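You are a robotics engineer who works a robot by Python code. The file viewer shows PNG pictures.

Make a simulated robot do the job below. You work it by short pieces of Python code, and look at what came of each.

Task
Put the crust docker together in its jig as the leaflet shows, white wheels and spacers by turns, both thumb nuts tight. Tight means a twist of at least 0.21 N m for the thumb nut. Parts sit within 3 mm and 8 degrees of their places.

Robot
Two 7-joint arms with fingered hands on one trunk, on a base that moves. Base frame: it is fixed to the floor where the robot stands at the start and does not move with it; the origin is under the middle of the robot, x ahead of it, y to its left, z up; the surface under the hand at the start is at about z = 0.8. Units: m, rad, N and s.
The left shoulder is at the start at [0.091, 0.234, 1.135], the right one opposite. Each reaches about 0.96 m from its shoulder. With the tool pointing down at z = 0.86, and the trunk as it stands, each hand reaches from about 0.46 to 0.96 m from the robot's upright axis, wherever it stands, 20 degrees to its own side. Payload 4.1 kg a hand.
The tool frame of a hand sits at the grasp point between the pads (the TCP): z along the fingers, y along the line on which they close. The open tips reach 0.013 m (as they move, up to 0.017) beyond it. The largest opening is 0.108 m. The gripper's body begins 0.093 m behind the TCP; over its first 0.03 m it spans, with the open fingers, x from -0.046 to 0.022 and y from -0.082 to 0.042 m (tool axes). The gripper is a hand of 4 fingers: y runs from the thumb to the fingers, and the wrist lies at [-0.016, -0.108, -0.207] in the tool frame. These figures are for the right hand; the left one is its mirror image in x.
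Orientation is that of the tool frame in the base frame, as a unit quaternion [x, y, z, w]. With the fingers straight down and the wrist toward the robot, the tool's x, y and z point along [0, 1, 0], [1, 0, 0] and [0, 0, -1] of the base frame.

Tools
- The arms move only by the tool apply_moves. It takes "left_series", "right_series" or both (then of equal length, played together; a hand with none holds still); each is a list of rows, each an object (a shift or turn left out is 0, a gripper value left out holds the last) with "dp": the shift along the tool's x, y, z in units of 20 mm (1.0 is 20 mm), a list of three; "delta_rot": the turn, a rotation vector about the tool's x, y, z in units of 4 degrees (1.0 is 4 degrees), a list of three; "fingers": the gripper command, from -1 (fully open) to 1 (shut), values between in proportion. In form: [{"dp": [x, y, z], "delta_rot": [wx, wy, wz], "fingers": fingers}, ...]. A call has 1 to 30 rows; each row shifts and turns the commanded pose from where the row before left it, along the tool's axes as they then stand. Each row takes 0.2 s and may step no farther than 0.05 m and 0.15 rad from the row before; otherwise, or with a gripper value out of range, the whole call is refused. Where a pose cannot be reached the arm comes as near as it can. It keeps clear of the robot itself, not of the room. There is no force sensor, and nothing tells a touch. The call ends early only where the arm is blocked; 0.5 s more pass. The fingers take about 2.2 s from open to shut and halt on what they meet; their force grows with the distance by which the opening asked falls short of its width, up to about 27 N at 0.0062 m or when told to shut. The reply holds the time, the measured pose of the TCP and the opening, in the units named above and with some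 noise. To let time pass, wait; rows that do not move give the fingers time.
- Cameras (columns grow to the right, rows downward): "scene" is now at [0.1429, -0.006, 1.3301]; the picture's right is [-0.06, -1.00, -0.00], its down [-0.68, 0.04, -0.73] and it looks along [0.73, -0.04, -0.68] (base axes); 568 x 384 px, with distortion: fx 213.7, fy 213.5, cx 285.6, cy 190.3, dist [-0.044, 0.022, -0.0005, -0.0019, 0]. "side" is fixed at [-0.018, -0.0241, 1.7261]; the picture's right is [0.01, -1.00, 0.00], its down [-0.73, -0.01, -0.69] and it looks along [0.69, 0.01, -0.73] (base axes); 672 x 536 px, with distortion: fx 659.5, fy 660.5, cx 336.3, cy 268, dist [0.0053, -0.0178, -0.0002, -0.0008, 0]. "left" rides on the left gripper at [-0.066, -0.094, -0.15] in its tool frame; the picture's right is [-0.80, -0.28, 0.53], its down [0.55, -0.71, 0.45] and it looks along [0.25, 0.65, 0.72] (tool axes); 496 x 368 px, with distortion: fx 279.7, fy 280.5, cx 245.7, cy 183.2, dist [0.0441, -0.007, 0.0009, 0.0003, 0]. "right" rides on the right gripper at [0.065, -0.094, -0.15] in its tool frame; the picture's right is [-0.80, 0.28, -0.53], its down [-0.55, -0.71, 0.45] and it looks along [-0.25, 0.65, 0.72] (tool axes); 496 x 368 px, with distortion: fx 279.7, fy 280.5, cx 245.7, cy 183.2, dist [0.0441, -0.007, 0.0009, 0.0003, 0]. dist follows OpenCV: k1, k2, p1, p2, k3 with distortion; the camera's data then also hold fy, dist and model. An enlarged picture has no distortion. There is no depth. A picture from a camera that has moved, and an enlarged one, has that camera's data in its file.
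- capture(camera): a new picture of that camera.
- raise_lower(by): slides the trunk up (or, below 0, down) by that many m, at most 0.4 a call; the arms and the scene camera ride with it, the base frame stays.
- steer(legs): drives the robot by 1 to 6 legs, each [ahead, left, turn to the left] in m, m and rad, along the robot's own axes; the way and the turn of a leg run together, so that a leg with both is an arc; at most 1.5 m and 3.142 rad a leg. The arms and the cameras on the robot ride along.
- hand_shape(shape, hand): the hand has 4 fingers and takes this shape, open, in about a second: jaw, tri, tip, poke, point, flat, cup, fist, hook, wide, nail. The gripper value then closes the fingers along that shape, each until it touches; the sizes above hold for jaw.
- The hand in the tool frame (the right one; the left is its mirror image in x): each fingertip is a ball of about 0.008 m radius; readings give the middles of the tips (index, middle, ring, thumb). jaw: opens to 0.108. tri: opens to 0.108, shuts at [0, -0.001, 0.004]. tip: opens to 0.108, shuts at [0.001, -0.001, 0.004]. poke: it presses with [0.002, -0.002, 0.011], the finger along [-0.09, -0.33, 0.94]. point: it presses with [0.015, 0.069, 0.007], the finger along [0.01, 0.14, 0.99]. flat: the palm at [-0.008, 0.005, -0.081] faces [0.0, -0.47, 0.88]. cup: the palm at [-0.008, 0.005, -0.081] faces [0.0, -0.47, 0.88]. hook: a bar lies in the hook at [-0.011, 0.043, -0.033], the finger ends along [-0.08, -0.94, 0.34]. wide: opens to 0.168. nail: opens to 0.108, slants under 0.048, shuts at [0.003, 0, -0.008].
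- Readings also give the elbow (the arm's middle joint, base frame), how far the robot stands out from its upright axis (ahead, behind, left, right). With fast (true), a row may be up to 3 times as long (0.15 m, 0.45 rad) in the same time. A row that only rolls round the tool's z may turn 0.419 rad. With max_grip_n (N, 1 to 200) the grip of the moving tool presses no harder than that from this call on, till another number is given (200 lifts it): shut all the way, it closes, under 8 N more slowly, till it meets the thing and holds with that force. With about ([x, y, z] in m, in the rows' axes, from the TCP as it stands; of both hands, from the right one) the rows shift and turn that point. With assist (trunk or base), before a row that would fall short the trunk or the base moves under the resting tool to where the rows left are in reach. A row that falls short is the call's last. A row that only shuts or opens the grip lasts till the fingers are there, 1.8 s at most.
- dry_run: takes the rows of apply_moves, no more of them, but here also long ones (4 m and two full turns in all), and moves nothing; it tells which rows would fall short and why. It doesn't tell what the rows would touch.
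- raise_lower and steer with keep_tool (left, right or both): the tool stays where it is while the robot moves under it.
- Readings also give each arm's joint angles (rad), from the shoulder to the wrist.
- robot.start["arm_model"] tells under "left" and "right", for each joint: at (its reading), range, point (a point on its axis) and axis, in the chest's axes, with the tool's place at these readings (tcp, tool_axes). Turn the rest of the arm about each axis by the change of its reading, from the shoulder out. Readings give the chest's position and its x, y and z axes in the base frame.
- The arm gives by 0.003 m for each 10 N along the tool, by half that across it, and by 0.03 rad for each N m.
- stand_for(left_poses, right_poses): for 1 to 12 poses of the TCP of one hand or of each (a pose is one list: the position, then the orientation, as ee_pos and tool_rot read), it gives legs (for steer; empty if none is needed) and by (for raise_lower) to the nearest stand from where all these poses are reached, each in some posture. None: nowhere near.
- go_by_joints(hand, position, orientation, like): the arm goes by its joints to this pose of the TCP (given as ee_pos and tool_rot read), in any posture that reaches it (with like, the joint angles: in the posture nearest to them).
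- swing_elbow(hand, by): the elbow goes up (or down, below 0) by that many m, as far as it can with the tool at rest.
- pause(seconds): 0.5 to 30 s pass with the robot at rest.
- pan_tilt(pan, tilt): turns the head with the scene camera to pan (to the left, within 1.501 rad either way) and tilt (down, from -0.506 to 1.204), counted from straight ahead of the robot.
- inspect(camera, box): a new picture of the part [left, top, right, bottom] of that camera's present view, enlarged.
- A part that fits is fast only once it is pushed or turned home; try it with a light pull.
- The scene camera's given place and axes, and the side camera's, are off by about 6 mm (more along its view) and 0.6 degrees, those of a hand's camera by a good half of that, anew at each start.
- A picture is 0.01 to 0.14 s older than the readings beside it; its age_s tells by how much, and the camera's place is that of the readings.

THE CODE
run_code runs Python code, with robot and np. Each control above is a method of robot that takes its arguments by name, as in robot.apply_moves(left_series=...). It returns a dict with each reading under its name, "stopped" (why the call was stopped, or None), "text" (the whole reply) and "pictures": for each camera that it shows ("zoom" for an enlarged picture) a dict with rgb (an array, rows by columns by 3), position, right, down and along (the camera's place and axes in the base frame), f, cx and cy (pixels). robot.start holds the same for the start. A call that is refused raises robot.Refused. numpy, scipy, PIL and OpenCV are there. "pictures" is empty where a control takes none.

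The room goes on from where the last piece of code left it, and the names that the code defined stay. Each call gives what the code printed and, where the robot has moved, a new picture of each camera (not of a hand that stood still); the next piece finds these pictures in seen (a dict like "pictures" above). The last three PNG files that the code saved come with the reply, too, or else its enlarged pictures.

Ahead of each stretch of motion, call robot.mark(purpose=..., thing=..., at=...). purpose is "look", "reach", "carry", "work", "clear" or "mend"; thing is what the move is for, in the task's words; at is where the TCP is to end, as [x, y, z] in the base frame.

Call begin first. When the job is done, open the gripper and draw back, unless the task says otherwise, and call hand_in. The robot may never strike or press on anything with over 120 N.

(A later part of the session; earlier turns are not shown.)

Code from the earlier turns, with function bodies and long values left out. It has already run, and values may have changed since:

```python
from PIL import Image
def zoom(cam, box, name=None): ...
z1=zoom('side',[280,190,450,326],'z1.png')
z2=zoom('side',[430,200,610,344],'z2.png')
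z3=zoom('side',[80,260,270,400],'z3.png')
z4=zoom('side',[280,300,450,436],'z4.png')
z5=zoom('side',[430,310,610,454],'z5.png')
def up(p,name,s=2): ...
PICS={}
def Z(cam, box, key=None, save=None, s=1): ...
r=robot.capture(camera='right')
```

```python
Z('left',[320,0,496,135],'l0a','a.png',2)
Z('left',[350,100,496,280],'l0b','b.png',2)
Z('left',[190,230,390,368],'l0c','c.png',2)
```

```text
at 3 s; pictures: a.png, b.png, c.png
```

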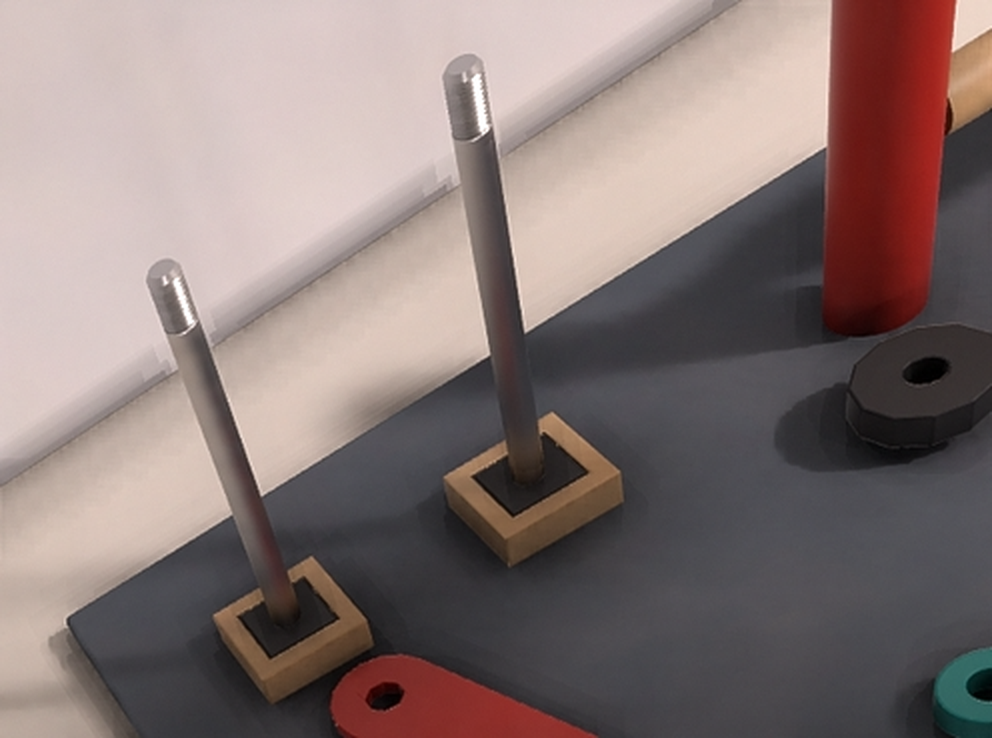

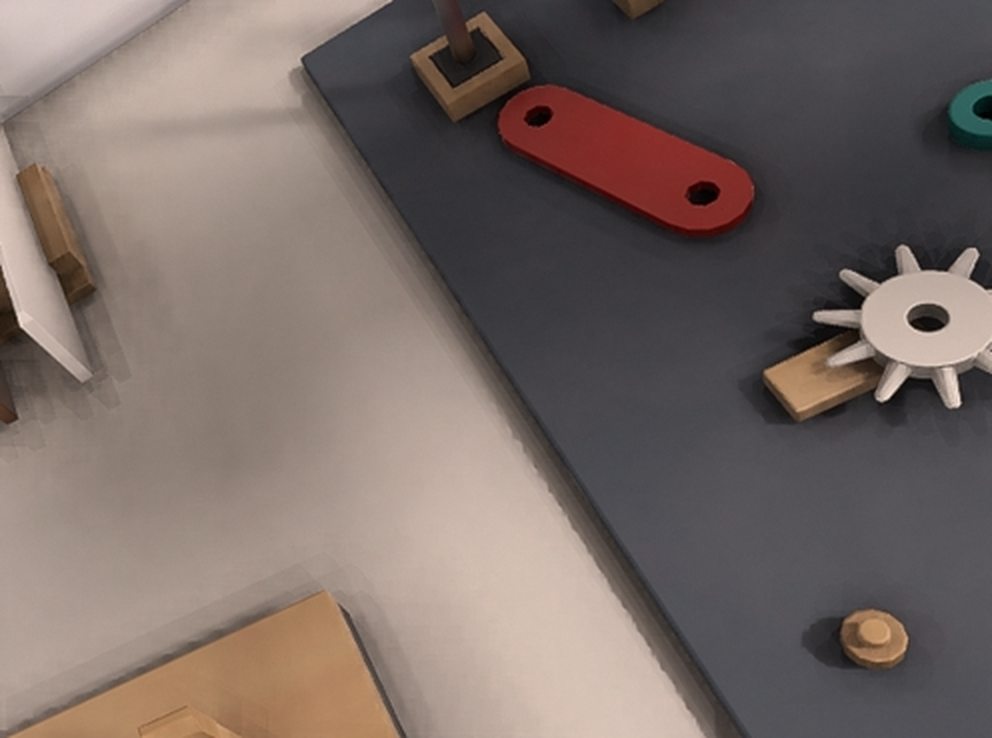

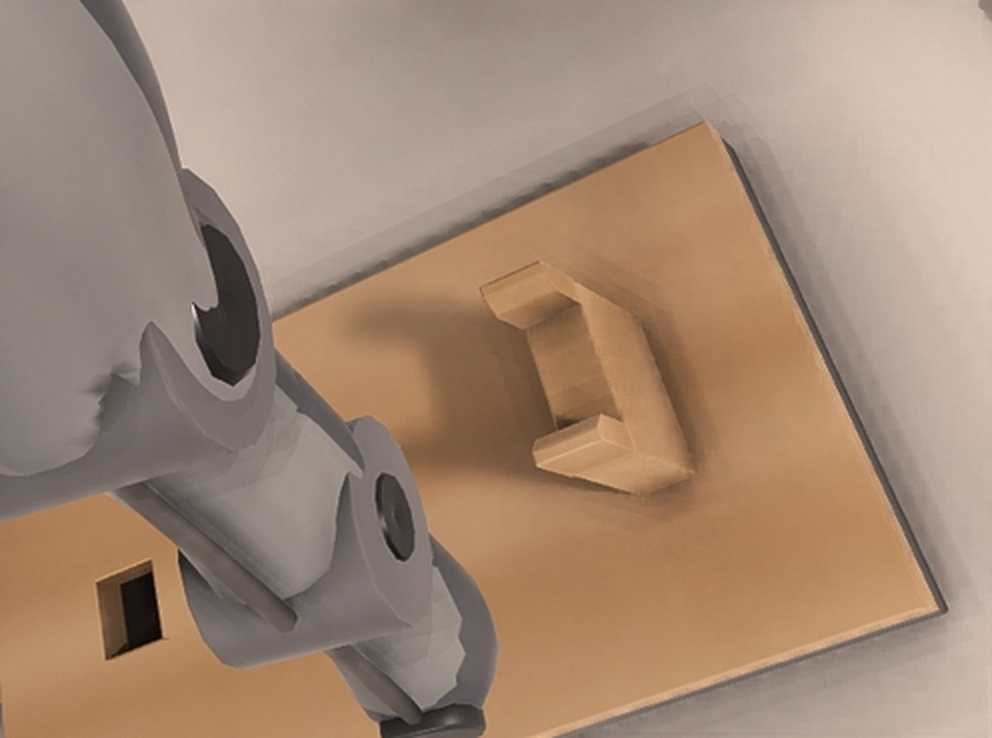

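```python
from scipy.spatial.transform import Rotation as Rot
from scipy.optimize import least_squares
np.set_printoptions(precision=4, suppress=True, linewidth=160)
for k,p in dict(z1=z1,z2=z2,z3=z3,z4=z4,z5=z5).items():
    p=dict(p); p['cam']='side'; PICS[k]=p
CORR={c:np.zeros(6) for c in ['side','scene','left','right']}   # translation (cam axes), rotvec (cam axes)
def camframe(p,corr=None):
    c=CORR[p['cam']] if corr is None else corr
    R0=np.array([p['right'],p['down'],p['along']],float).T
    u,_,vt=np.linalg.svd(R0); R0=u@vt
    return np.array(p['position'])+R0@c[:3], R0@Rot.from_rotvec(c[3:]).as_matrix()
def proj(p,X,corr=None):
    o,R=camframe(p,corr); q=(np.atleast_2d(X)-o)@R
    uv=np.stack([p['cx']+p['f']*q[:,0]/q[:,2], p['cy']+p['f']*q[:,1]/q[:,2]],1)
    return uv[0] if np.ndim(X)==1 else uv
def ray(p,uv):
    o,R=camframe(p); d=R@np.array([(uv[0]-p['cx'])/p['f'],(uv[1]-p['cy'])/p['f'],1.]); return o,d/np.linalg.norm(d)
def onz(p,uv,z):
    o,d=ray(p,uv); return o+d*(z-o[2])/d[2]
def tri(obs):
    A=np.zeros((3,3));b=np.zeros(3)
    for p,uv in obs:
        o,d=ray(p,uv); M=np.eye(3)-np.outer(d,d); A+=M; b+=M@o
    return np.linalg.solve(A,b)
OBS=[]
def add(key,s,**pts):
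    for n,(u,v) in pts.items():
        OBS.append([key,n,np.array([(u+.5)/s-.5,(v+.5)/s-.5]),1.0])
add('r0a',2,rodA=(376,12),rodB=(604,201),hA_nl=(245,357),hA_nr=(332,420),hA_fr=(404,385),hB_nl=(438,510),hB_fl=(505,463),hB_fr=(584,524),hB_nr=(519,569),L1f=(259,451),L1n=(168,598),tube=(837,508),nut1=(636,719),matfl=(325,231))
add('l0a',2,rodA=(164,268),rodB=(464,64),hA_nl=(270,678),hA_fl=(213,614),hA_fr=(311,557),hA_nr=(371,622),hB_fl=(444,477),hB_fr=(553,412),hB_nr=(622,475),hB_nl=(510,538),L1f=(384,696),nut1=(926,370),matfl=(67,619))
add('z1',1,rodA=(233,50),rodB=(387,61),hA_fl=(204,225),hA_fr=(267,228),hA_nr=(263,265),hA_nl=(198,262),hB_fl=(346,235),hB_fr=(408,238),hB_nr=(406,275),hB_nl=(342,272),L1f=(242,313),L1n=(278,412),tube=(579,130),nut1=(527,324),S1=(433,456),nut2=(656,450),W7=(304,525),matfl=(148,178))
add('r0b',2,L1n=(275,23),W7=(101,191),S1=(444,220),nut1=(739,144),nut2=(762,405),L2l=(566,680),L2r=(815,695),peg3=(43,508),peg4=(259,646),blk_nl=(400,440),blk_fl=(443,400),blk_fr=(569,485),blk_nr=(528,528))
add('r0c',2,peg5=(455,117),peg6=(662,246),S2=(491,256),W3=(131,403),W4=(446,590),L2r=(835,31),L2l=(568,15))
add('l0b',2,L1f=(538,116),L1n=(703,193),W7=(927,317),peg1=(874,631),jig_fr=(326,591),matfl=(301,60))
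add('l0c',2,jig_fr=(707,122),jig_nr=(936,604),P2_fl=(97,582),P2_fr=(151,560),P2_nr=(167,638),P2_nl=(106,659))
add('z4',1,W7=(304,90),S1=(433,20),peg1=(153,210),peg2=(281,221),peg3=(409,232),peg4=(538,243),W1=(130,355),W2=(302,370),W3=(649,399),blk_fl=(508,103),blk_fr=(599,109),blk_nr=(599,131),blk_nl=(507,125))
add('z5',1,L2l=(78,150),L2r=(197,101),peg5=(72,202),peg6=(196,213),S2=(131,248),S3=(398,215),S4=(459,147),W3=(53,339),W4=(219,357),W5=(389,368),W6=(560,385))
add('z2',1,S5=(358,283),S6=(347,204),nut2=(59,388),L2r=(197,511))
add('z3',1,jig_fr=(615,211),jig_nr=(568,410),jig_fl=(111,170),jig_nl=(27,362),P2_fl=(286,263),P2_fr=(326,266),P2_nr=(315,301),P2_nl=(273,298),P1_fl=(155,252),P1_fr=(196,255),P1_nr=(184,289),P1_nl=(142,286))
PT={}
SIG={'side':(0.006,0.0105),'scene':(0.006,0.0105),'left':(0.0035,0.006),'right':(0.0035,0.006)}
def BA(verbose=True, extra=None):
    from collections import defaultdict
    by=defaultdict(list)
    for k,n,uv,w in OBS: by[n].append((k,uv,w))
    names=[n for n in by if len({(PICS[k]['cam'],tuple(np.round(PICS[k]['position'],2))) for k,_,_ in by[n]})>1]
    cams=list(CORR)
    X0=np.array([tri([(PICS[k],uv) for k,uv,_ in by[n]]) for n in names])
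    x0=np.concatenate([CORR[c] for c in cams]+[X0.ravel()])
    bypic=defaultdict(list)
    for i,n in enumerate(names):
        for k,uv,w in by[n]: bypic[k].append((i,uv,w))
    bp={k:(np.array([a[0] for a in v]),np.array([a[1] for a in v]),np.array([a[2] for a in v])) for k,v in bypic.items()}
    def f(x):
        C={c:x[6*i:6*i+6] for i,c in enumerate(cams)}; X=x[24:].reshape(-1,3); r=[]
        for k,(idx,uv,w) in bp.items():
            p=PICS[k]; r.append(((proj(p,X[idx],C[p['cam']])-uv)*w[:,None]).ravel())
        for c in cams: r+= [C[c][:3]/SIG[c][0],C[c][3:]/SIG[c][1]]
        if extra: r.append(extra(dict(zip(names,X)),C))
        return np.concatenate(r)
    s=least_squares(f,x0,loss='soft_l1',x_scale=0.001)
    for i,c in enumerate(cams): CORR[c]=s.x[6*i:6*i+6].copy()
    X=s.x[24:].reshape(-1,3)
    for n,x in zip(names,X): PT[n]=x
    if verbose:
        for c in cams: print(c,CORR[c][:3]*1000,np.degrees(CORR[c][3:]))
        for n in names: print(n,PT[n],[ (k,round(float(np.linalg.norm(proj(PICS[k],PT[n])-uv)),1)) for k,uv,_ in by[n]])
    return s
s=BA()
```

```text
side [  2.6646 -12.1458   0.6653] [-0.1424 -0.3921  0.4963]
scene [-0.  0.  0.] [0. 0. 0.]
left [12.6716 51.087   5.7042] [ 4.8088 -0.2136 -5.8478]
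right [  1.8933  -3.3528 -13.5353] [-0.2222 -0.1485  0.5026]
rodA [ 0.8725 -0.0106  0.9625] [('r0a', 0.7), ('l0a', 17.9), ('z1', 6.3)]
rodB [ 0.8674 -0.079   0.961 ] [('r0a', 0.9), ('l0a', 0.8), ('z1', 6.9)]
hA_nl [0.8534 0.0037 0.8424] [('r0a', 0.2), ('l0a', 7.2), ('z1', 7.0)]
hA_nr [ 0.8491 -0.027   0.8454] [('r0a', 0.1), ('l0a', 4.4), ('z1', 6.0)]
hA_fr [ 0.8829 -0.0288  0.8408] [('r0a', 0.6), ('l0a', 2.8), ('z1', 0.7)]
hB_nl [ 0.8458 -0.0642  0.8473] [('r0a', 6.8), ('l0a', 0.1), ('z1', 1.3)]
hB_fl [ 0.8792 -0.0667  0.8407] [('r0a', 0.3), ('l0a', 9.2), ('z1', 2.2)]
hB_fr [ 0.8778 -0.0966  0.8395] [('r0a', 0.6), ('l0a', 14.3), ('z1', 1.2)]
hB_nr [ 0.845  -0.094   0.8469] [('r0a', 6.9), ('l0a', 1.7), ('z1', 0.7)]
L1f [ 0.8295 -0.0176  0.8366] [('r0a', 1.5), ('l0a', 1.6), ('z1', 1.7), ('l0b', 1.1)]
L1n [ 0.7702 -0.0341  0.8349] [('r0a', 0.7), ('z1', 1.0), ('r0b', 0.8), ('l0b', 5.9)]
tube [ 0.8539 -0.1689  0.932 ] [('r0a', 0.2), ('z1', 0.2)]
nut1 [ 0.8188 -0.1496  0.842 ] [('r0a', 0.4), ('l0a', 21.0), ('z1', 1.1), ('r0b', 0.4)]
matfl [0.9304 0.0305 0.829 ] [('r0a', 1.3), ('l0a', 0.5), ('z1', 1.3), ('l0b', 0.3)]
hA_fl [0.8814 0.0016 0.844 ] [('l0a', 0.2), ('z1', 0.2)]
S1 [ 0.7431 -0.103   0.8369] [('z1', 1.3), ('r0b', 0.6), ('z4', 0.6)]
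nut2 [ 0.7424 -0.2019  0.8411] [('z1', 0.3), ('r0b', 0.3), ('z2', 0.3)]
W7 [ 0.6957 -0.045   0.8459] [('z1', 0.7), ('r0b', 1.4), ('l0b', 7.7), ('z4', 1.0)]
L2l [ 0.6491 -0.2017  0.8321] [('r0b', 0.4), ('r0c', 0.1), ('z5', 0.2)]
L2r [ 0.6778 -0.2591  0.8308] [('r0b', 0.9), ('r0c', 0.5), ('z5', 0.6), ('z2', 0.5)]
peg3 [ 0.6261 -0.0877  0.8396] [('r0b', 0.2), ('z4', 0.2)]
peg4 [ 0.6212 -0.1412  0.8387] [('r0b', 0.4), ('z4', 0.4)]
blk_nl [ 0.6826 -0.1325  0.8386] [('r0b', 3.7), ('z4', 1.0)]
blk_fl [ 0.6981 -0.134   0.8345] [('r0b', 0.3), ('z4', 0.2)]
blk_fr [ 0.6937 -0.1729  0.8363] [('r0b', 0.3), ('z4', 0.2)]
blk_nr [ 0.6765 -0.1712  0.8425] [('r0b', 2.8), ('z4', 1.0)]
peg5 [ 0.6155 -0.1949  0.8395] [('r0c', 0.5), ('z5', 0.5)]
peg6 [ 0.6111 -0.2486  0.8379] [('r0c', 0.3), ('z5', 0.3)]
S2 [ 0.5943 -0.2183  0.8358] [('r0c', 0.1), ('z5', 0.1)]
W3 [ 0.5436 -0.1786  0.8439] [('r0c', 0.3), ('z4', 0.2), ('z5', 0.1)]
W4 [ 0.5363 -0.2469  0.8423] [('r0c', 0.1), ('z5', 0.1)]
peg1 [0.6253 0.0186 0.8554] [('l0b', 1.0), ('z4', 0.7)]
jig_fr [0.6595 0.1196 0.9153] [('l0b', 0.3), ('l0c', 0.7), ('z3', 4.3)]
jig_nr [0.5839 0.1255 0.868 ] [('l0c', 1.0), ('z3', 32.5)]
P2_fl [0.6278 0.2643 0.9166] [('l0c', 0.7), ('z3', 0.8)]
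P2_fr [0.6245 0.246  0.9205] [('l0c', 7.3), ('z3', 2.3)]
P2_nr [0.6148 0.2517 0.9075] [('l0c', 9.1), ('z3', 2.2)]
P2_nl [0.6178 0.2709 0.9051] [('l0c', 0.7), ('z3', 0.8)]
at 3 s; pictures: none, as the robot has not moved
```

```python
for o in OBS:
    if o[0]=='l0c' and o[1].startswith('P2'): o[1]=o[1].replace('P2','P1')
for c in CORR: CORR[c]=np.zeros(6)
s=BA()
```

```text
side [ 2.9356 -0.6379  1.4191] [ 0.114  -0.324  -0.1096]
scene [-0. -0.  0.] [0. 0. 0.]
left [-0.1348  1.3467  2.9036] [ 0.1753 -0.0138  0.0172]
right [ 1.367   0.0041 -2.919 ] [-0.1289 -0.0603  0.0087]
rodA [ 0.8755 -0.0139  0.9523] [('r0a', 0.7), ('l0a', 0.5), ('z1', 0.3)]
rodB [ 0.8692 -0.0829  0.9524] [('r0a', 0.3), ('l0a', 0.5), ('z1', 0.3)]
hA_nl [0.8605 0.0021 0.8273] [('r0a', 0.8), ('l0a', 1.3), ('z1', 5.7)]
hA_nr [ 0.858  -0.0282  0.8284] [('r0a', 0.3), ('l0a', 4.2), ('z1', 5.4)]
hA_fr [ 0.8916 -0.0302  0.8237] [('r0a', 0.1), ('l0a', 0.1), ('z1', 0.2)]
hB_nl [ 0.8548 -0.0665  0.8264] [('r0a', 2.3), ('l0a', 0.3), ('z1', 6.9)]
hB_fl [ 0.887  -0.0689  0.8247] [('r0a', 0.6), ('l0a', 0.3), ('z1', 0.8)]
hB_fr [ 0.8844 -0.0993  0.825 ] [('r0a', 0.5), ('l0a', 0.5), ('z1', 0.5)]
hB_nr [ 0.8528 -0.0964  0.8255] [('r0a', 0.9), ('l0a', 1.3), ('z1', 9.0)]
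L1f [ 0.8399 -0.0183  0.8178] [('r0a', 0.3), ('l0a', 0.2), ('z1', 0.8), ('l0b', 0.3)]
L1n [ 0.7777 -0.0361  0.8177] [('r0a', 0.3), ('z1', 0.9), ('r0b', 0.6), ('l0b', 0.3)]
tube [ 0.8634 -0.1719  0.9171] [('r0a', 0.4), ('z1', 0.3)]
nut1 [ 0.8256 -0.1533  0.8278] [('r0a', 0.2), ('l0a', 0.4), ('z1', 0.8), ('r0b', 0.2)]
matfl [0.9396 0.0302 0.8116] [('r0a', 1.5), ('l0a', 0.3), ('z1', 1.0), ('l0b', 0.5)]
hA_fl [0.8929 0.0005 0.8246] [('l0a', 1.4), ('z1', 0.9)]
S1 [ 0.7501 -0.1064  0.8206] [('z1', 1.4), ('r0b', 0.8), ('z4', 0.5)]
nut2 [ 0.7502 -0.2067  0.8254] [('z1', 0.3), ('r0b', 0.3), ('z2', 0.3)]
W7 [ 0.7027 -0.0476  0.8281] [('z1', 0.6), ('r0b', 0.3), ('l0b', 0.2), ('z4', 0.3)]
L2l [ 0.6555 -0.2072  0.8161] [('r0b', 0.4), ('r0c', 0.1), ('z5', 0.2)]
L2r [ 0.685  -0.2652  0.8153] [('r0b', 0.8), ('r0c', 0.4), ('z5', 0.5), ('z2', 0.4)]
peg3 [ 0.6313 -0.0917  0.823 ] [('r0b', 0.6), ('z4', 0.5)]
peg4 [ 0.6268 -0.146   0.8223] [('r0b', 0.2), ('z4', 0.2)]
blk_nl [ 0.6889 -0.1367  0.8223] [('r0b', 3.4), ('z4', 1.0)]
blk_fl [ 0.7047 -0.1381  0.8183] [('r0b', 0.1), ('z4', 0.1)]
blk_fr [ 0.7005 -0.1776  0.8203] [('r0b', 0.4), ('z4', 0.3)]
blk_nr [ 0.6831 -0.176   0.8264] [('r0b', 2.6), ('z4', 0.9)]
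peg5 [ 0.6214 -0.2004  0.8234] [('r0c', 0.4), ('z5', 0.4)]
peg6 [ 0.6173 -0.2549  0.8222] [('r0c', 0.4), ('z5', 0.4)]
S2 [ 0.6    -0.2244  0.8198] [('r0c', 0.1), ('z5', 0.1)]
W3 [ 0.5483 -0.1844  0.8276] [('r0c', 0.4), ('z4', 0.3), ('z5', 0.2)]
W4 [ 0.5413 -0.2536  0.8265] [('r0c', 0.3), ('z5', 0.3)]
peg1 [0.6405 0.0167 0.8233] [('l0b', 0.4), ('z4', 0.3)]
jig_fr [0.7194 0.1334 0.8293] [('l0b', 0.2), ('l0c', 0.1), ('z3', 0.1)]
jig_nr [0.6016 0.1426 0.8279] [('l0c', 0.6), ('z3', 0.8)]
P1_fl [0.69   0.3555 0.8293] [('l0c', 0.1), ('z3', 0.1)]
P1_fr [0.6877 0.3347 0.8303] [('l0c', 0.1), ('z3', 0.1)]
P1_nr [0.6674 0.3359 0.8294] [('l0c', 0.4), ('z3', 0.4)]
P1_nl [0.6699 0.3573 0.8287] [('l0c', 0.7), ('z3', 0.5)]
at 3 s; pictures: none, as the robot has not moved
```

```python
Z('side',[105,295,217,384],'sj1','a.png',2)
Z('side',[310,195,422,284],'sh1','b.png',2)
Z('right',[170,120,330,368],None,'c.png',2)
```

```text
at 3 s; pictures: a.png, b.png, c.png
```

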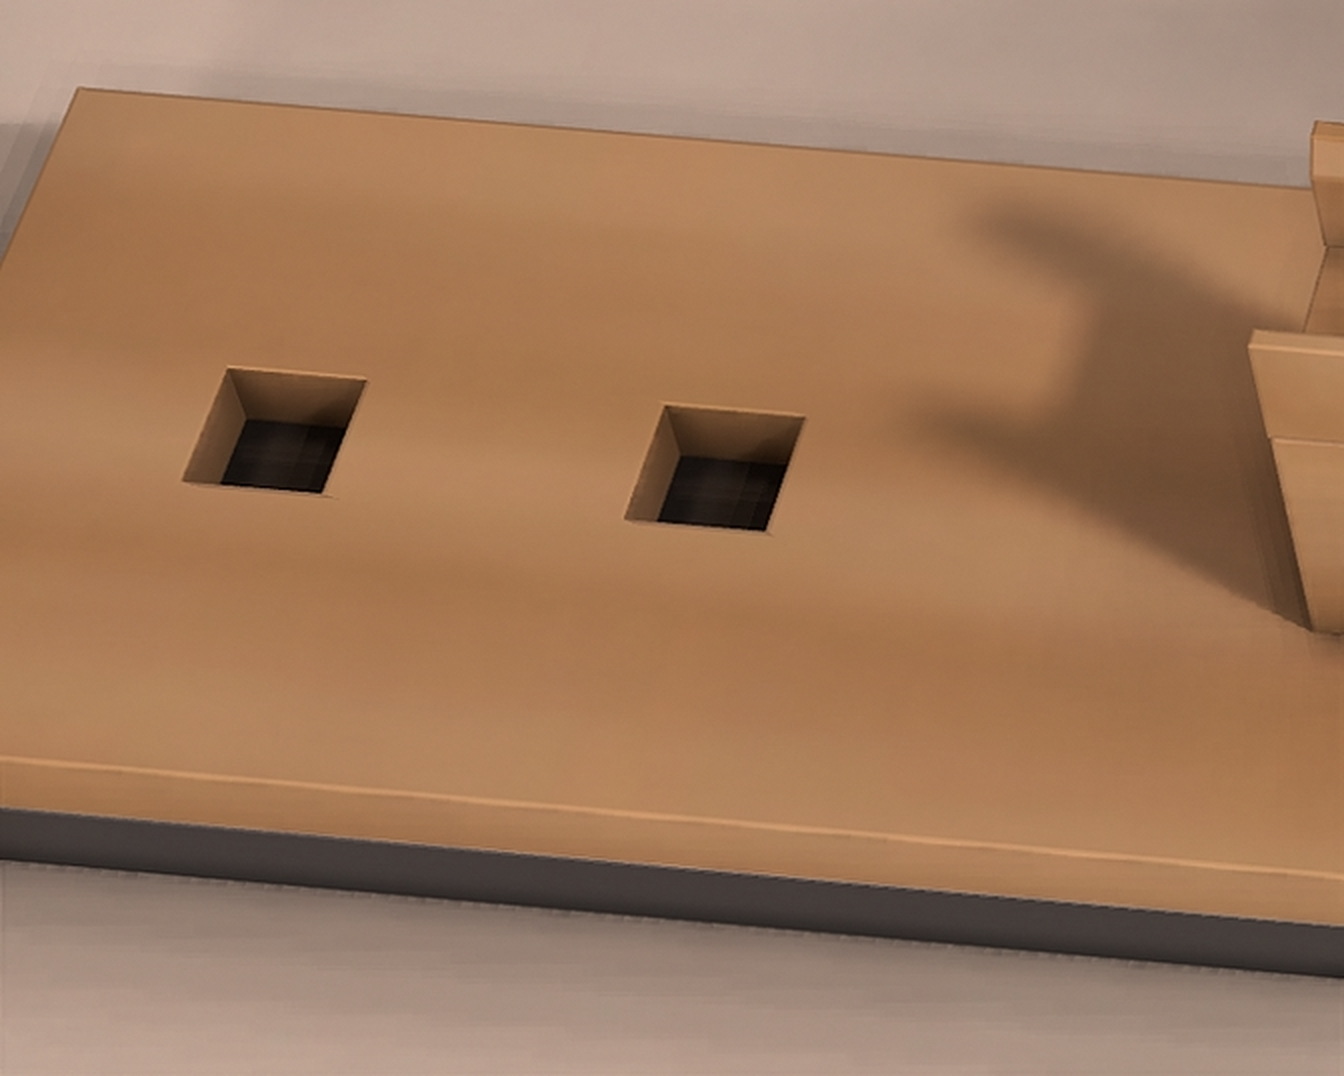

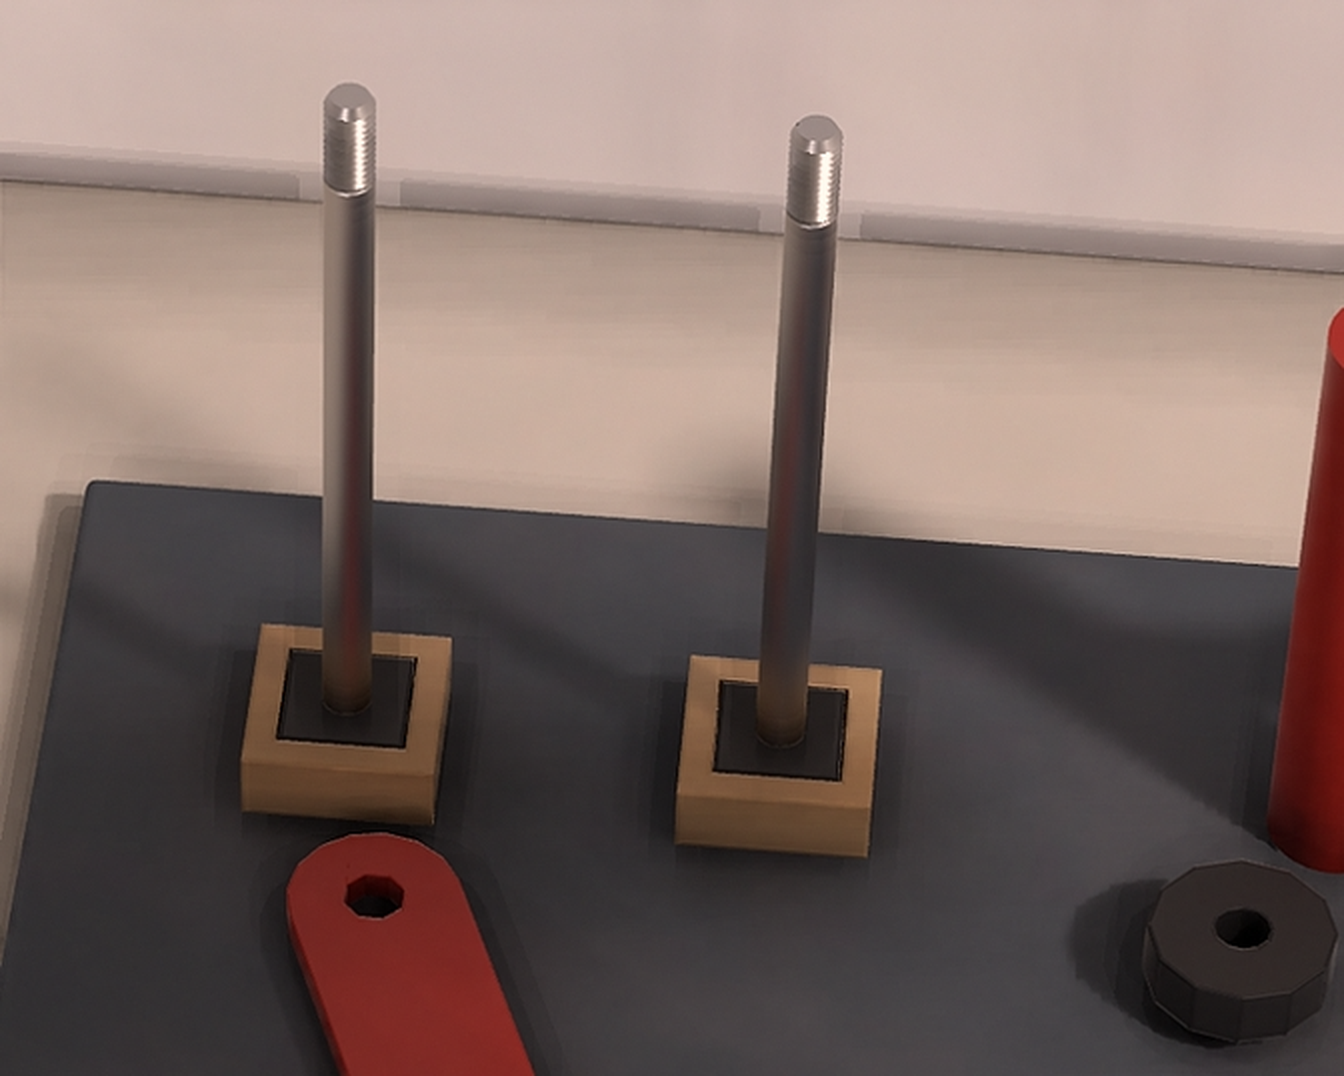

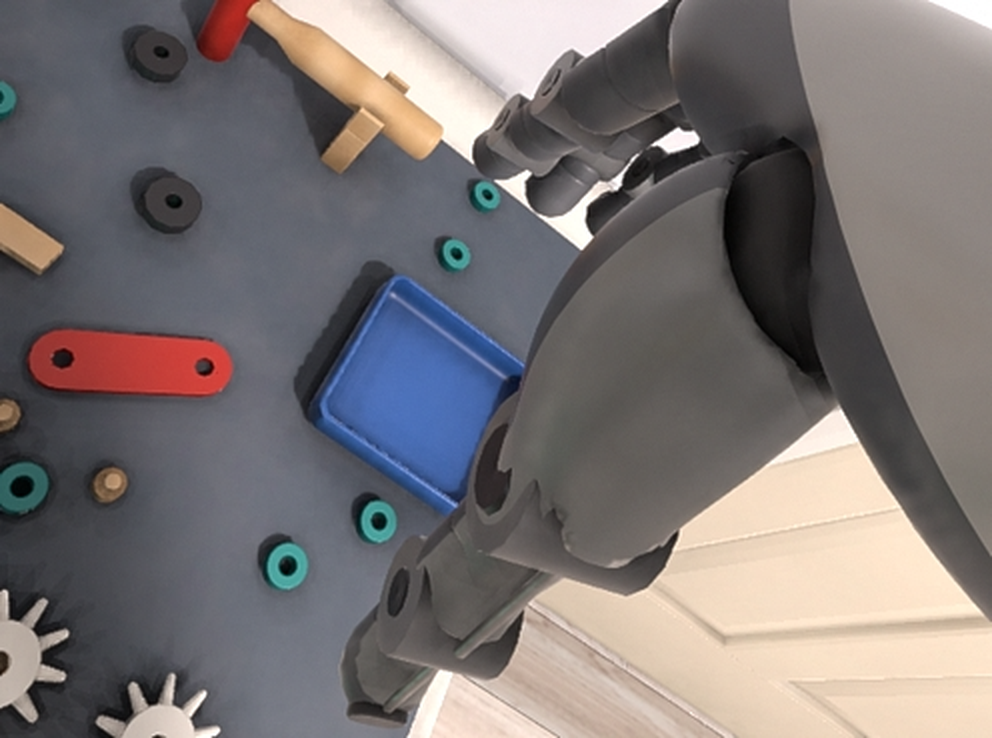

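```python
def P2(key,u,v,z,s=2): return onz(PICS[key],((u+.5)/s-.5,(v+.5)/s-.5),z)
def quad(key,pts,z,s=2):
    Q=np.array([P2(key,u,v,z,s) for u,v in pts]); 
    e=np.roll(Q,-1,0)-Q
    print('c',Q.mean(0),'len',np.linalg.norm(e,axis=1)*1000,'ang',np.degrees(np.arctan2(e[:,1],e[:,0]))); return Q
q1=quad('sj1',[(227,366),(370,378),(331,497),(182,482)],0.829)
q2=quad('sj1',[(664,402),(808,416),(773,536),(623,519)],0.829)
d=q1.mean(0)-q2.mean(0); print(np.linalg.norm(d),np.degrees(np.arctan2(d[1],d[0])))
quad('z3',[(111,170),(615,211),(568,410),(27,362)],0.829,1)
quad('sh1',[(291,651),(414,658),(404,745),(279,738)],0.8245)
quad('sh1',[(289,648),(417,656),(407,748),(275,741)],0.8245)
quad('sh1',[(261,624),(452,637),(438,775),(242,762)],0.8245)
quad('sh1',[(722,683),(846,691),(840,779),(716,771)],0.8245)
quad('sh1',[(691,656),(883,670),(871,810),(677,795)],0.8245)
print(P2('sh1',350,96,0.9523),P2('sh1',817,128,0.9523))
print('rod dia',np.linalg.norm(P2('sh1',323,200,0.935)-P2('sh1',376,200,0.935)), 'tip',np.linalg.norm(P2('sh1',332,96,0.952)-P2('sh1',368,96,0.952)))
print('link hole',np.linalg.norm(P2('sh1',345,896,0.817)-P2('sh1',404,896,0.817)))
print('nut',np.linalg.norm(P2('sh1',1148,930,0.827)-P2('sh1',1337,930,0.827)),np.linalg.norm(P2('sh1',1216,930,0.827)-P2('sh1',1271,930,0.827)))
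print('link len',np.linalg.norm(PT['L1f']-PT['L1n']),np.linalg.norm(PT['L2l']-PT['L2r']))
print('wheel hole',np.linalg.norm(P2('z4',119,355,0.828,1)-P2('z4',141,355,0.828,1)),'hub',np.linalg.norm(P2('z4',94,355,0.828,1)-P2('z4',168,355,0.828,1)),'spk',np.linalg.norm(P2('z4',67,356,0.824,1)-P2('z4',195,366,0.824,1)))
print('spacer',np.linalg.norm(P2('z5',374,215,0.82,1)-P2('z5',421,215,0.82,1)),np.linalg.norm(P2('z5',388,215,0.82,1)-P2('z5',409,215,0.82,1)))
Z('side',[320,290,400,354],'sw7','a.png',2)
Z('right',[0,110,70,180],'r0w7','b.png',2)
Z('left',[440,150,496,215],'l0w7','c.png',2)
```

```text
c [0.6789 0.3456 0.829 ] len [21.2159 21.5178 21.97   21.0854] ang [-95.0575 178.2095  83.892   -3.7641]
c [0.6731 0.2814 0.829 ] len [21.284  21.5243 22.0163 21.1109] ang [-95.9722 177.6044  83.0378  -4.3064]
0.06454107998971044 84.8869677750804
c [0.6717 0.2667 0.829 ] len [258.1327 119.1922 258.3974 118.9583] ang [-95.0583 175.482   84.8903  -4.6444]
c [ 0.8767 -0.0136  0.8245] len [19.8837 19.6879 19.9914 19.7325] ang [-93.7471 175.8881  86.3779  -4.4236]
c [ 0.8766 -0.0136  0.8245] len [20.712  20.8096 21.0965 21.1111] ang [-94.1988 176.1256  86.6165  -4.917 ]
c [ 0.8764 -0.0138  0.8245] len [31.0101 31.1789 31.282  31.3045] ang [-94.6618 176.2536  85.5739  -4.2472]
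c [ 0.8703 -0.083   0.8245] len [19.907  19.7561 19.6947 19.7775] ang [-94.3562 175.6235  85.7031  -3.7615]
c [ 0.87   -0.0829  0.8245] len [30.9359 31.4406 30.7446 31.3095] ang [-95.0519 174.7444  84.704   -4.9059]
[ 0.8758 -0.014   0.9523] [ 0.8696 -0.0832  0.9523]
rod dia 0.007936533340247423 tip 0.005347350637116383
link hole 0.009309656793892672
nut 0.029350221645087837 0.008541061494326757
link len 0.06467968966943236 0.06505034018904082
wheel hole 0.008883111820648385 hub 0.02987948264298541 spk 0.05215578749390895
spacer 0.020822579088706564 0.00930367999491945
at 3 s; pictures: a.png, b.png, c.png
```

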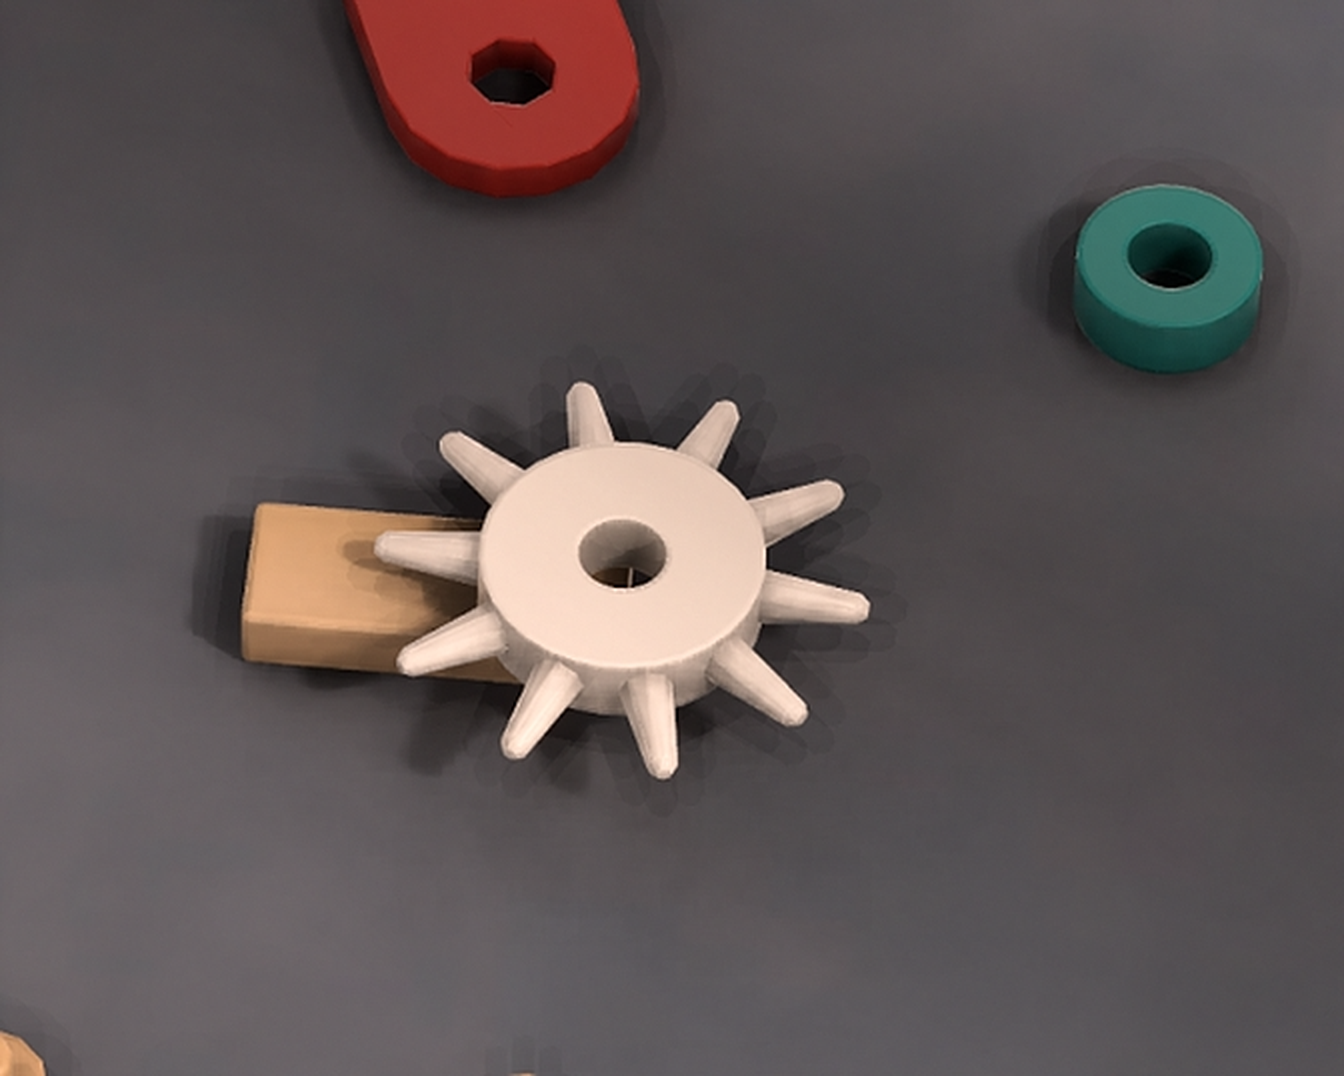

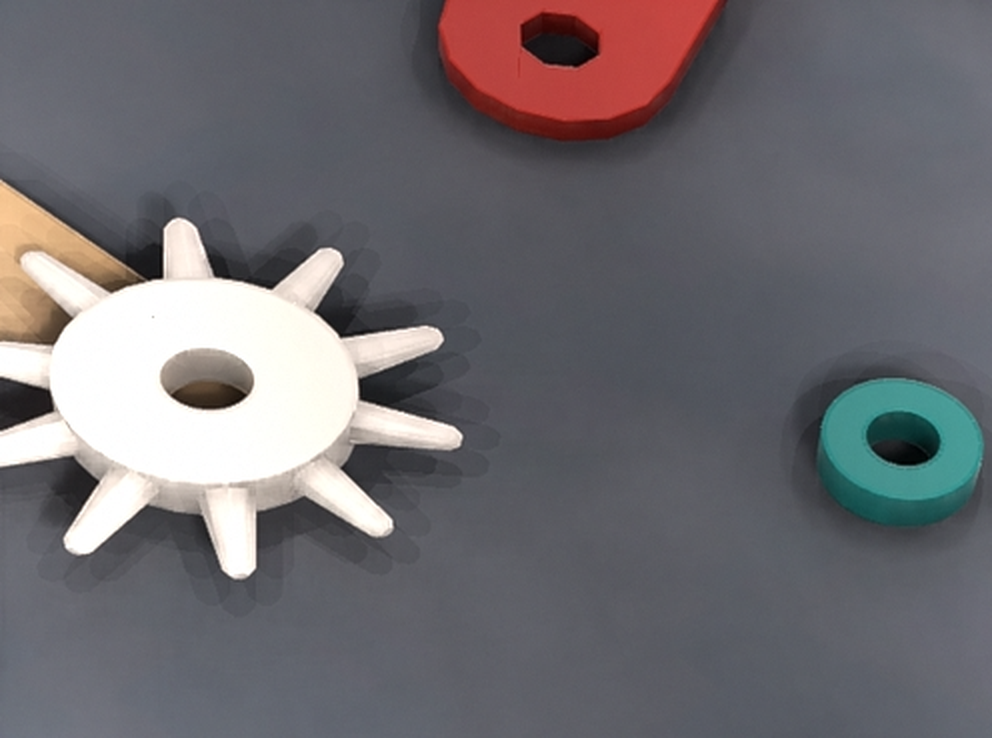

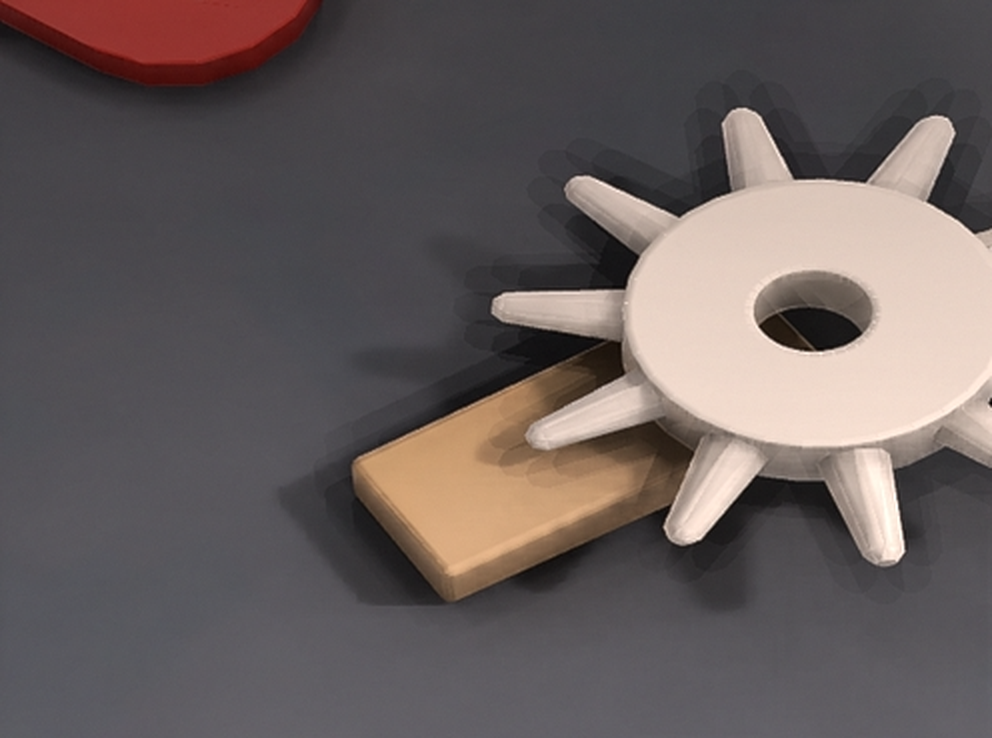

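```python
AM=robot.start['arm_model']
def fk(hand,q,full=False):
    m=AM[hand]; R=np.eye(3); t=np.zeros(3); pts=[];axs=[]
    for i in range(7):
        a=np.array(m['axis'][i]); a/=np.linalg.norm(a); p=np.array(m['point'][i])
        pts.append(R@p+t); axs.append(R@a)
        Ri=Rot.from_rotvec(a*(q[i]-m['at'][i])).as_matrix()
        t=R@(p-Ri@p)+t; R=R@Ri
    T=np.array(m['tool_axes']).T
    out=(R@np.array(m['tcp'])+t, R@T)
    return out+(np.array(pts),np.array(axs)) if full else out
R0=np.array([[0,1,0],[1,0,0],[0,0,-1.]]).T
def Ryaw(deg): return Rot.from_euler('z',deg,degrees=True).as_matrix()@R0
def ik(hand,p,R,q0,it=60,w=0.02):
    q=np.array(q0,float); rg=np.array(AM[hand]['range']); mid=rg.mean(1); hw=(rg[:,1]-rg[:,0])/2
    for k in range(it):
        pc,Rc,P,A=fk(hand,q,True)
        e=np.r_[p-pc,0.3*Rot.from_matrix(R@Rc.T).as_rotvec()]
        J=np.vstack([np.cross(A,pc-P).T,0.3*A.T])
        Ji=J.T@np.linalg.inv(J@J.T+1e-4*np.eye(6))
        g=-((q-mid)/hw)**5*0.5 if k<it-8 else np.zeros(7)
        dq=Ji@e+(np.eye(7)-Ji@J)@g
        dq*=min(1,0.4/np.abs(dq).max()) if np.abs(dq).max()>0 else 1
        q=np.clip(q+dq,rg[:,0],rg[:,1])
    pc,Rc=fk(hand,q)
    return q,np.linalg.norm(p-pc)+0.3*np.linalg.norm(Rot.from_matrix(R@Rc.T).as_rotvec()),np.min(np.minimum(q-rg[:,0],rg[:,1]-q))
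ALL=dict(S3=P2('z5',398,215,0.820,1),S4=P2('z5',459,147,0.820,1),S5=P2('z2',358,283,0.820,1),S6=P2('z2',347,204,0.820,1),
 W1=P2('z4',130,355,0.8275,1),W2=P2('z4',302,370,0.8275,1),W5=P2('z5',389,368,0.827,1),W6=P2('z5',560,385,0.827,1))
print(ALL)
print('table edge',onz(PICS['z4'],(20,475),0.805), onz(dict(robot.start['pictures']['side'],cam='side'),(280,447),0.805),onz(dict(robot.start['pictures']['side'],cam='side'),(618,475),0.805), 'wall',onz(dict(robot.start['pictures']['side'],cam='side'),(400,217),0.805))
qR=np.array(robot.start['right_joint angles'])
def test(base,poses,hand='right',q0=qR):
    bx,by,bh,dz=base; Rb=Rot.from_euler('z',bh).as_matrix(); c=np.array([bx,by,1.1177+dz])
    out=[]
    for n,p,yaw in poses:
        q,e,m=ik(hand,Rb.T@(np.array(p)-c),Rb.T@Ryaw(yaw),q0,40)
        out.append((n,yaw,round(e*1000,1),round(m,2),q.round(2)))
    return out
poses=[('rodA',(0.876,-0.014,0.96),-4),('P1',(0.679,0.346,0.98),-5),('P1b',(0.679,0.346,0.9),25),('S6',(0.86,-0.35,0.82),0),('W6',(0.52,-0.39,0.825),0),('W1',(0.56,0.02,0.825),0),('L1',(0.81,-0.027,0.82),-74),('L1',(0.81,-0.027,0.82),106),('hdl',(0.86,-0.24,0.87),-5),('L2',(0.67,-0.236,0.82),27)]
for base in [(0,0,0,0),(0.03,0.15,0.15,0),(0.05,0.2,0,0)]:
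    print(base)
    for o in test(base,poses): print('  ',o)
```

```text
{'S3': array([ 0.6192, -0.3447,  0.82  ]), 'S4': array([ 0.657 , -0.3794,  0.82  ]), 'S5': array([ 0.8259, -0.3639,  0.82  ]), 'S6': array([ 0.8815, -0.3682,  0.82  ]), 'W1': array([0.5655, 0.0231, 0.8275]), 'W2': array([ 0.5595, -0.0463,  0.8275]), 'W5': array([ 0.5368, -0.3237,  0.827 ]), 'W6': array([ 0.5299, -0.3933,  0.827 ])}
table edge [0.5232 0.0659 0.805 ] [0.4766 0.0705 0.805 ] [ 0.4394 -0.4333  0.805 ] wall [ 1.0025 -0.1384  0.805 ]
(0, 0, 0, 0)
   ('rodA', -4, np.float64(0.0), np.float64(0.16), array([ 1.67,  0.2 , -1.42,  0.19, -1.67,  1.02, -2.69]))
   ('P1', -5, np.float64(39.7), np.float64(0.0), array([ 1.93, -0.4 , -0.33,  0.03, -2.86,  1.26, -2.19]))
   ('P1b', 25, np.float64(72.8), np.float64(0.0), array([ 1.79, -0.4 , -1.29,  0.03, -1.64,  0.91, -2.87]))
   ('S6', 0, np.float64(42.0), np.float64(0.0), array([ 1.26,  0.77, -1.28,  0.55, -1.54,  0.76, -3.  ]))
   ('W6', 0, np.float64(0.0), np.float64(0.48), array([ 0.8 ,  1.62, -1.05,  2.03, -2.11,  0.79, -2.23]))
   ('W1', 0, np.float64(0.0), np.float64(0.7), array([ 1.73,  0.54, -1.74,  1.81, -2.15,  1.19, -1.3 ]))
   ('L1', -74, np.float64(51.9), np.float64(0.02), array([ 1.41,  0.06, -0.74,  0.43, -2.84,  1.74, -1.38]))
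   ('L1', 106, np.float64(823.4), np.float64(0.0), array([ 1.62, -0.13, -1.09,  0.03, -1.25,  1.57, -3.  ]))
   ('hdl', -5, np.float64(0.0), np.float64(0.36), array([ 1.46,  0.72, -1.51,  0.73, -1.66,  0.83, -2.64]))
   ('L2', 27, np.float64(0.0), np.float64(0.15), array([ 1.33,  1.15, -1.57,  1.54, -1.66,  0.58, -2.85]))
(0.03, 0.15, 0.15, 0)
   ('rodA', -4, np.float64(0.0), np.float64(0.6), array([ 1.58,  0.96, -1.54,  1.04, -1.72,  0.99, -2.4 ]))
   ('P1', -5, np.float64(0.0), np.float64(0.73), array([ 1.94,  0.38, -1.68,  1.22, -1.73,  1.28, -1.62]))
   ('P1b', 25, np.float64(0.0), np.float64(0.87), array([ 1.76,  0.47, -1.65,  1.33, -1.85,  0.93, -2.02]))
   ('S6', 0, np.float64(153.4), np.float64(0.0), array([ 0.93,  1.11, -0.85,  0.59, -1.52,  0.82, -3.  ]))
   ('W6', 0, np.float64(57.6), np.float64(0.0), array([ 1.43,  2.07, -2.16,  1.81, -1.33,  0.22, -3.  ]))
   ('W1', 0, np.float64(0.0), np.float64(0.26), array([ 1.34,  1.17, -1.48,  2.25, -2.34,  1.32, -1.46]))
   ('L1', -74, np.float64(0.0), np.float64(0.52), array([ 1.55,  0.67, -1.8 ,  0.92, -1.77,  1.49, -1.11]))
   ('L1', 106, np.float64(811.6), np.float64(0.0), array([ 1.44,  0.34, -0.9 ,  0.03, -1.36,  1.64, -3.  ]))
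   ('hdl', -5, np.float64(0.0), np.float64(0.19), array([ 1.22,  1.22, -1.35,  0.98, -1.61,  0.78, -2.81]))
   ('L2', 27, np.float64(129.8), np.float64(0.0), array([ 0.34,  1.42, -0.46,  1.55, -1.55,  0.81, -3.  ]))
(0.05, 0.2, 0, 0)
   ('rodA', -4, np.float64(0.0), np.float64(0.49), array([ 1.6 ,  0.83, -1.52,  0.97, -1.68,  0.96, -2.51]))
   ('P1', -5, np.float64(0.0), np.float64(0.73), array([ 1.98,  0.33, -1.65,  1.28, -1.73,  1.24, -1.63]))
   ('P1b', 25, np.float64(0.0), np.float64(0.81), array([ 1.79,  0.4 , -1.64,  1.37, -1.84,  0.9 , -2.05]))
   ('S6', 0, np.float64(290.5), np.float64(0.0), array([ 1.15,  0.82, -0.83,  0.1 , -1.44,  0.87, -3.  ]))
   ('W6', 0, np.float64(77.1), np.float64(0.0), array([-0.38,  1.51,  0.14,  1.63, -1.57,  0.72, -3.  ]))
   ('W1', 0, np.float64(0.0), np.float64(0.29), array([ 1.32,  1.14, -1.44,  2.23, -2.34,  1.26, -1.59]))
   ('L1', -74, np.float64(0.0), np.float64(0.55), array([ 1.58,  0.57, -1.8 ,  0.88, -1.79,  1.46, -1.18]))
   ('L1', 106, np.float64(840.4), np.float64(0.0), array([ 1.5 ,  0.21, -0.96,  0.03, -1.34,  1.65, -3.  ]))
   ('hdl', -5, np.float64(0.0), np.float64(0.01), array([ 1.25,  1.05, -1.3 ,  0.83, -1.56,  0.8 , -2.99]))
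   ('L2', 27, np.float64(183.2), np.float64(0.0), array([ 0.53,  1.27, -0.54,  1.43, -1.55,  0.91, -3.  ]))
at 3 s; pictures: none, as the robot has not moved
```

```python
import time
def rodr(a,t):
    K=np.array([[0,-a[2],a[1]],[a[2],0,-a[0]],[-a[1],a[0],0]]); return np.eye(3)+np.sin(t)*K+(1-np.cos(t))*K@K
_A={h:(np.array(AM[h]['axis'])/np.linalg.norm(AM[h]['axis'],axis=1)[:,None],np.array(AM[h]['point']),np.array(AM[h]['at']),np.array(AM[h]['tcp']),np.array(AM[h]['tool_axes']).T) for h in AM}
def fk(hand,q,full=False):
    ax,pt,at,tcp,T=_A[hand]; R=np.eye(3); t=np.zeros(3); pts=np.zeros((7,3));axs=np.zeros((7,3))
    for i in range(7):
        pts[i]=R@pt[i]+t; axs[i]=R@ax[i]; Ri=rodr(ax[i],q[i]-at[i]); t=R@(pt[i]-Ri@pt[i])+t; R=R@Ri
    return (R@tcp+t,R@T,pts,axs) if full else (R@tcp+t,R@T)
sc=dict(robot.start['pictures']['scene'],cam='scene')
print('base front approx',[onz(sc,(283,370),z) for z in (0.2,0.3,0.4)])
qm=np.array([1.6,0.83,-1.52,1.2,-1.68,1.1,-1.8])
need=[('rodA',(0.876,-0.014,0.99),[-4,-30]),('P1',(0.679,0.346,1.0),[-5]),('P1l',(0.679,0.346,0.89),[-5]),('S6',(0.8815,-0.368,0.82),[-20,-40]),('W6',(0.53,-0.393,0.825),[-20,-45]),('W2',(0.56,-0.046,0.825),[0,-30]),('W3',(0.548,-0.184,0.825),[-10,-40]),('L1',(0.81,-0.027,0.82),[-74]),('hdl',(0.86,-0.23,0.87),[-5]),('L2',(0.67,-0.236,0.82),[27,-153])]
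t=time.time()
for base in [(0.06,0.06,0,0),(0.08,0.08,0,0),(0.1,0.1,0,0),(0.08,0.12,0,0),(0.1,0.15,-0.1,0),(0.06,0.03,0.12,0),(0.08,0.18,-0.2,0)]:
    s=''
    for n,p,ys in need:
        rs=test(base,[(n,p,y) for y in ys],q0=qm)
        b=max(rs,key=lambda o:o[3]-o[2]*0.1); s+=f"{n}:{b[1]}/{b[2]:.0f}/{b[3]:.2f}/e{b[4][3]:.1f} "
    print(base,s)
print(time.time()-t)
```

```text
base front approx [array([ 0.2813, -0.0035,  0.2   ]), array([ 0.2691, -0.0037,  0.3   ]), array([ 0.2568, -0.0039,  0.4   ])]
(0.06, 0.06, 0, 0) rodA:-30/0/0.73/e0.8 P1:-5/0/0.35/e0.7 P1l:-5/0/0.28/e0.8 S6:-40/0/0.71/e0.8 W6:-20/0/0.37/e2.1 W2:-30/0/0.44/e2.1 W3:-40/0/0.30/e2.2 L1:-74/0/0.46/e0.7 hdl:-5/0/0.53/e1.1 L2:-153/0/0.25/e1.0 
(0.08, 0.08, 0, 0) rodA:-4/0/0.74/e1.1 P1:-5/0/0.44/e0.9 P1l:-5/0/0.36/e0.9 S6:-40/0/0.82/e0.8 W6:-20/0/0.36/e2.2 W2:-30/0/0.36/e2.2 W3:-40/0/0.22/e2.3 L1:-74/0/0.47/e0.9 hdl:-5/0/0.55/e1.2 L2:-153/0/0.28/e1.1 
(0.1, 0.1, 0, 0) rodA:-4/0/0.79/e1.2 P1:-5/0/0.51/e1.1 P1l:-5/0/0.42/e1.1 S6:-40/0/0.91/e0.9 W6:-20/0/0.35/e2.2 W2:-30/0/0.27/e2.2 W3:-40/0/0.16/e2.4 L1:-74/0/0.48/e1.0 hdl:-5/0/0.57/e1.3 L2:-153/0/0.29/e1.2 
(0.08, 0.12, 0, 0) rodA:-30/0/0.75/e1.0 P1:-5/0/0.55/e1.1 P1l:-5/0/0.47/e1.1 S6:-40/0/0.74/e0.8 W6:-20/0/0.45/e2.1 W2:-30/0/0.30/e2.2 W3:-40/0/0.21/e2.3 L1:-74/0/0.50/e0.9 hdl:-5/0/0.43/e1.1 L2:-153/0/0.27/e1.1 
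(0.1, 0.15, -0.1, 0) rodA:-30/0/0.77/e1.0 P1:-5/0/0.53/e1.2 P1l:-5/0/0.43/e1.2 S6:-40/0/0.66/e0.7 W6:-20/0/0.52/e2.0 W2:-30/0/0.28/e2.2 W3:-40/0/0.23/e2.3 L1:-74/0/0.52/e1.0 hdl:-5/0/0.35/e1.1 L2:-153/0/0.27/e1.1 
(0.06, 0.03, 0.12, 0) rodA:-4/0/0.80/e1.0 P1:-5/0/0.42/e0.8 P1l:-5/0/0.35/e0.8 S6:-40/0/0.92/e0.9 W6:-20/0/0.25/e2.3 W2:-30/0/0.40/e2.1 W3:-40/0/0.23/e2.3 L1:-74/0/0.45/e0.8 hdl:-5/0/0.68/e1.2 L2:27/0/0.32/e1.8 
(0.08, 0.18, -0.2, 0) rodA:-30/0/0.72/e0.8 P1:-5/0/0.48/e1.1 P1l:-5/0/0.39/e1.1 S6:-40/100/0.00/e0.0 W6:-20/0/0.70/e1.8 W2:-30/0/0.40/e2.1 W3:-40/0/0.38/e2.1 L1:-74/0/0.54/e0.7 hdl:-5/0/0.08/e0.8 L2:-153/0/0.21/e0.8 
3.1315383911132812
at 3 s; pictures: none, as the robot has not moved
```

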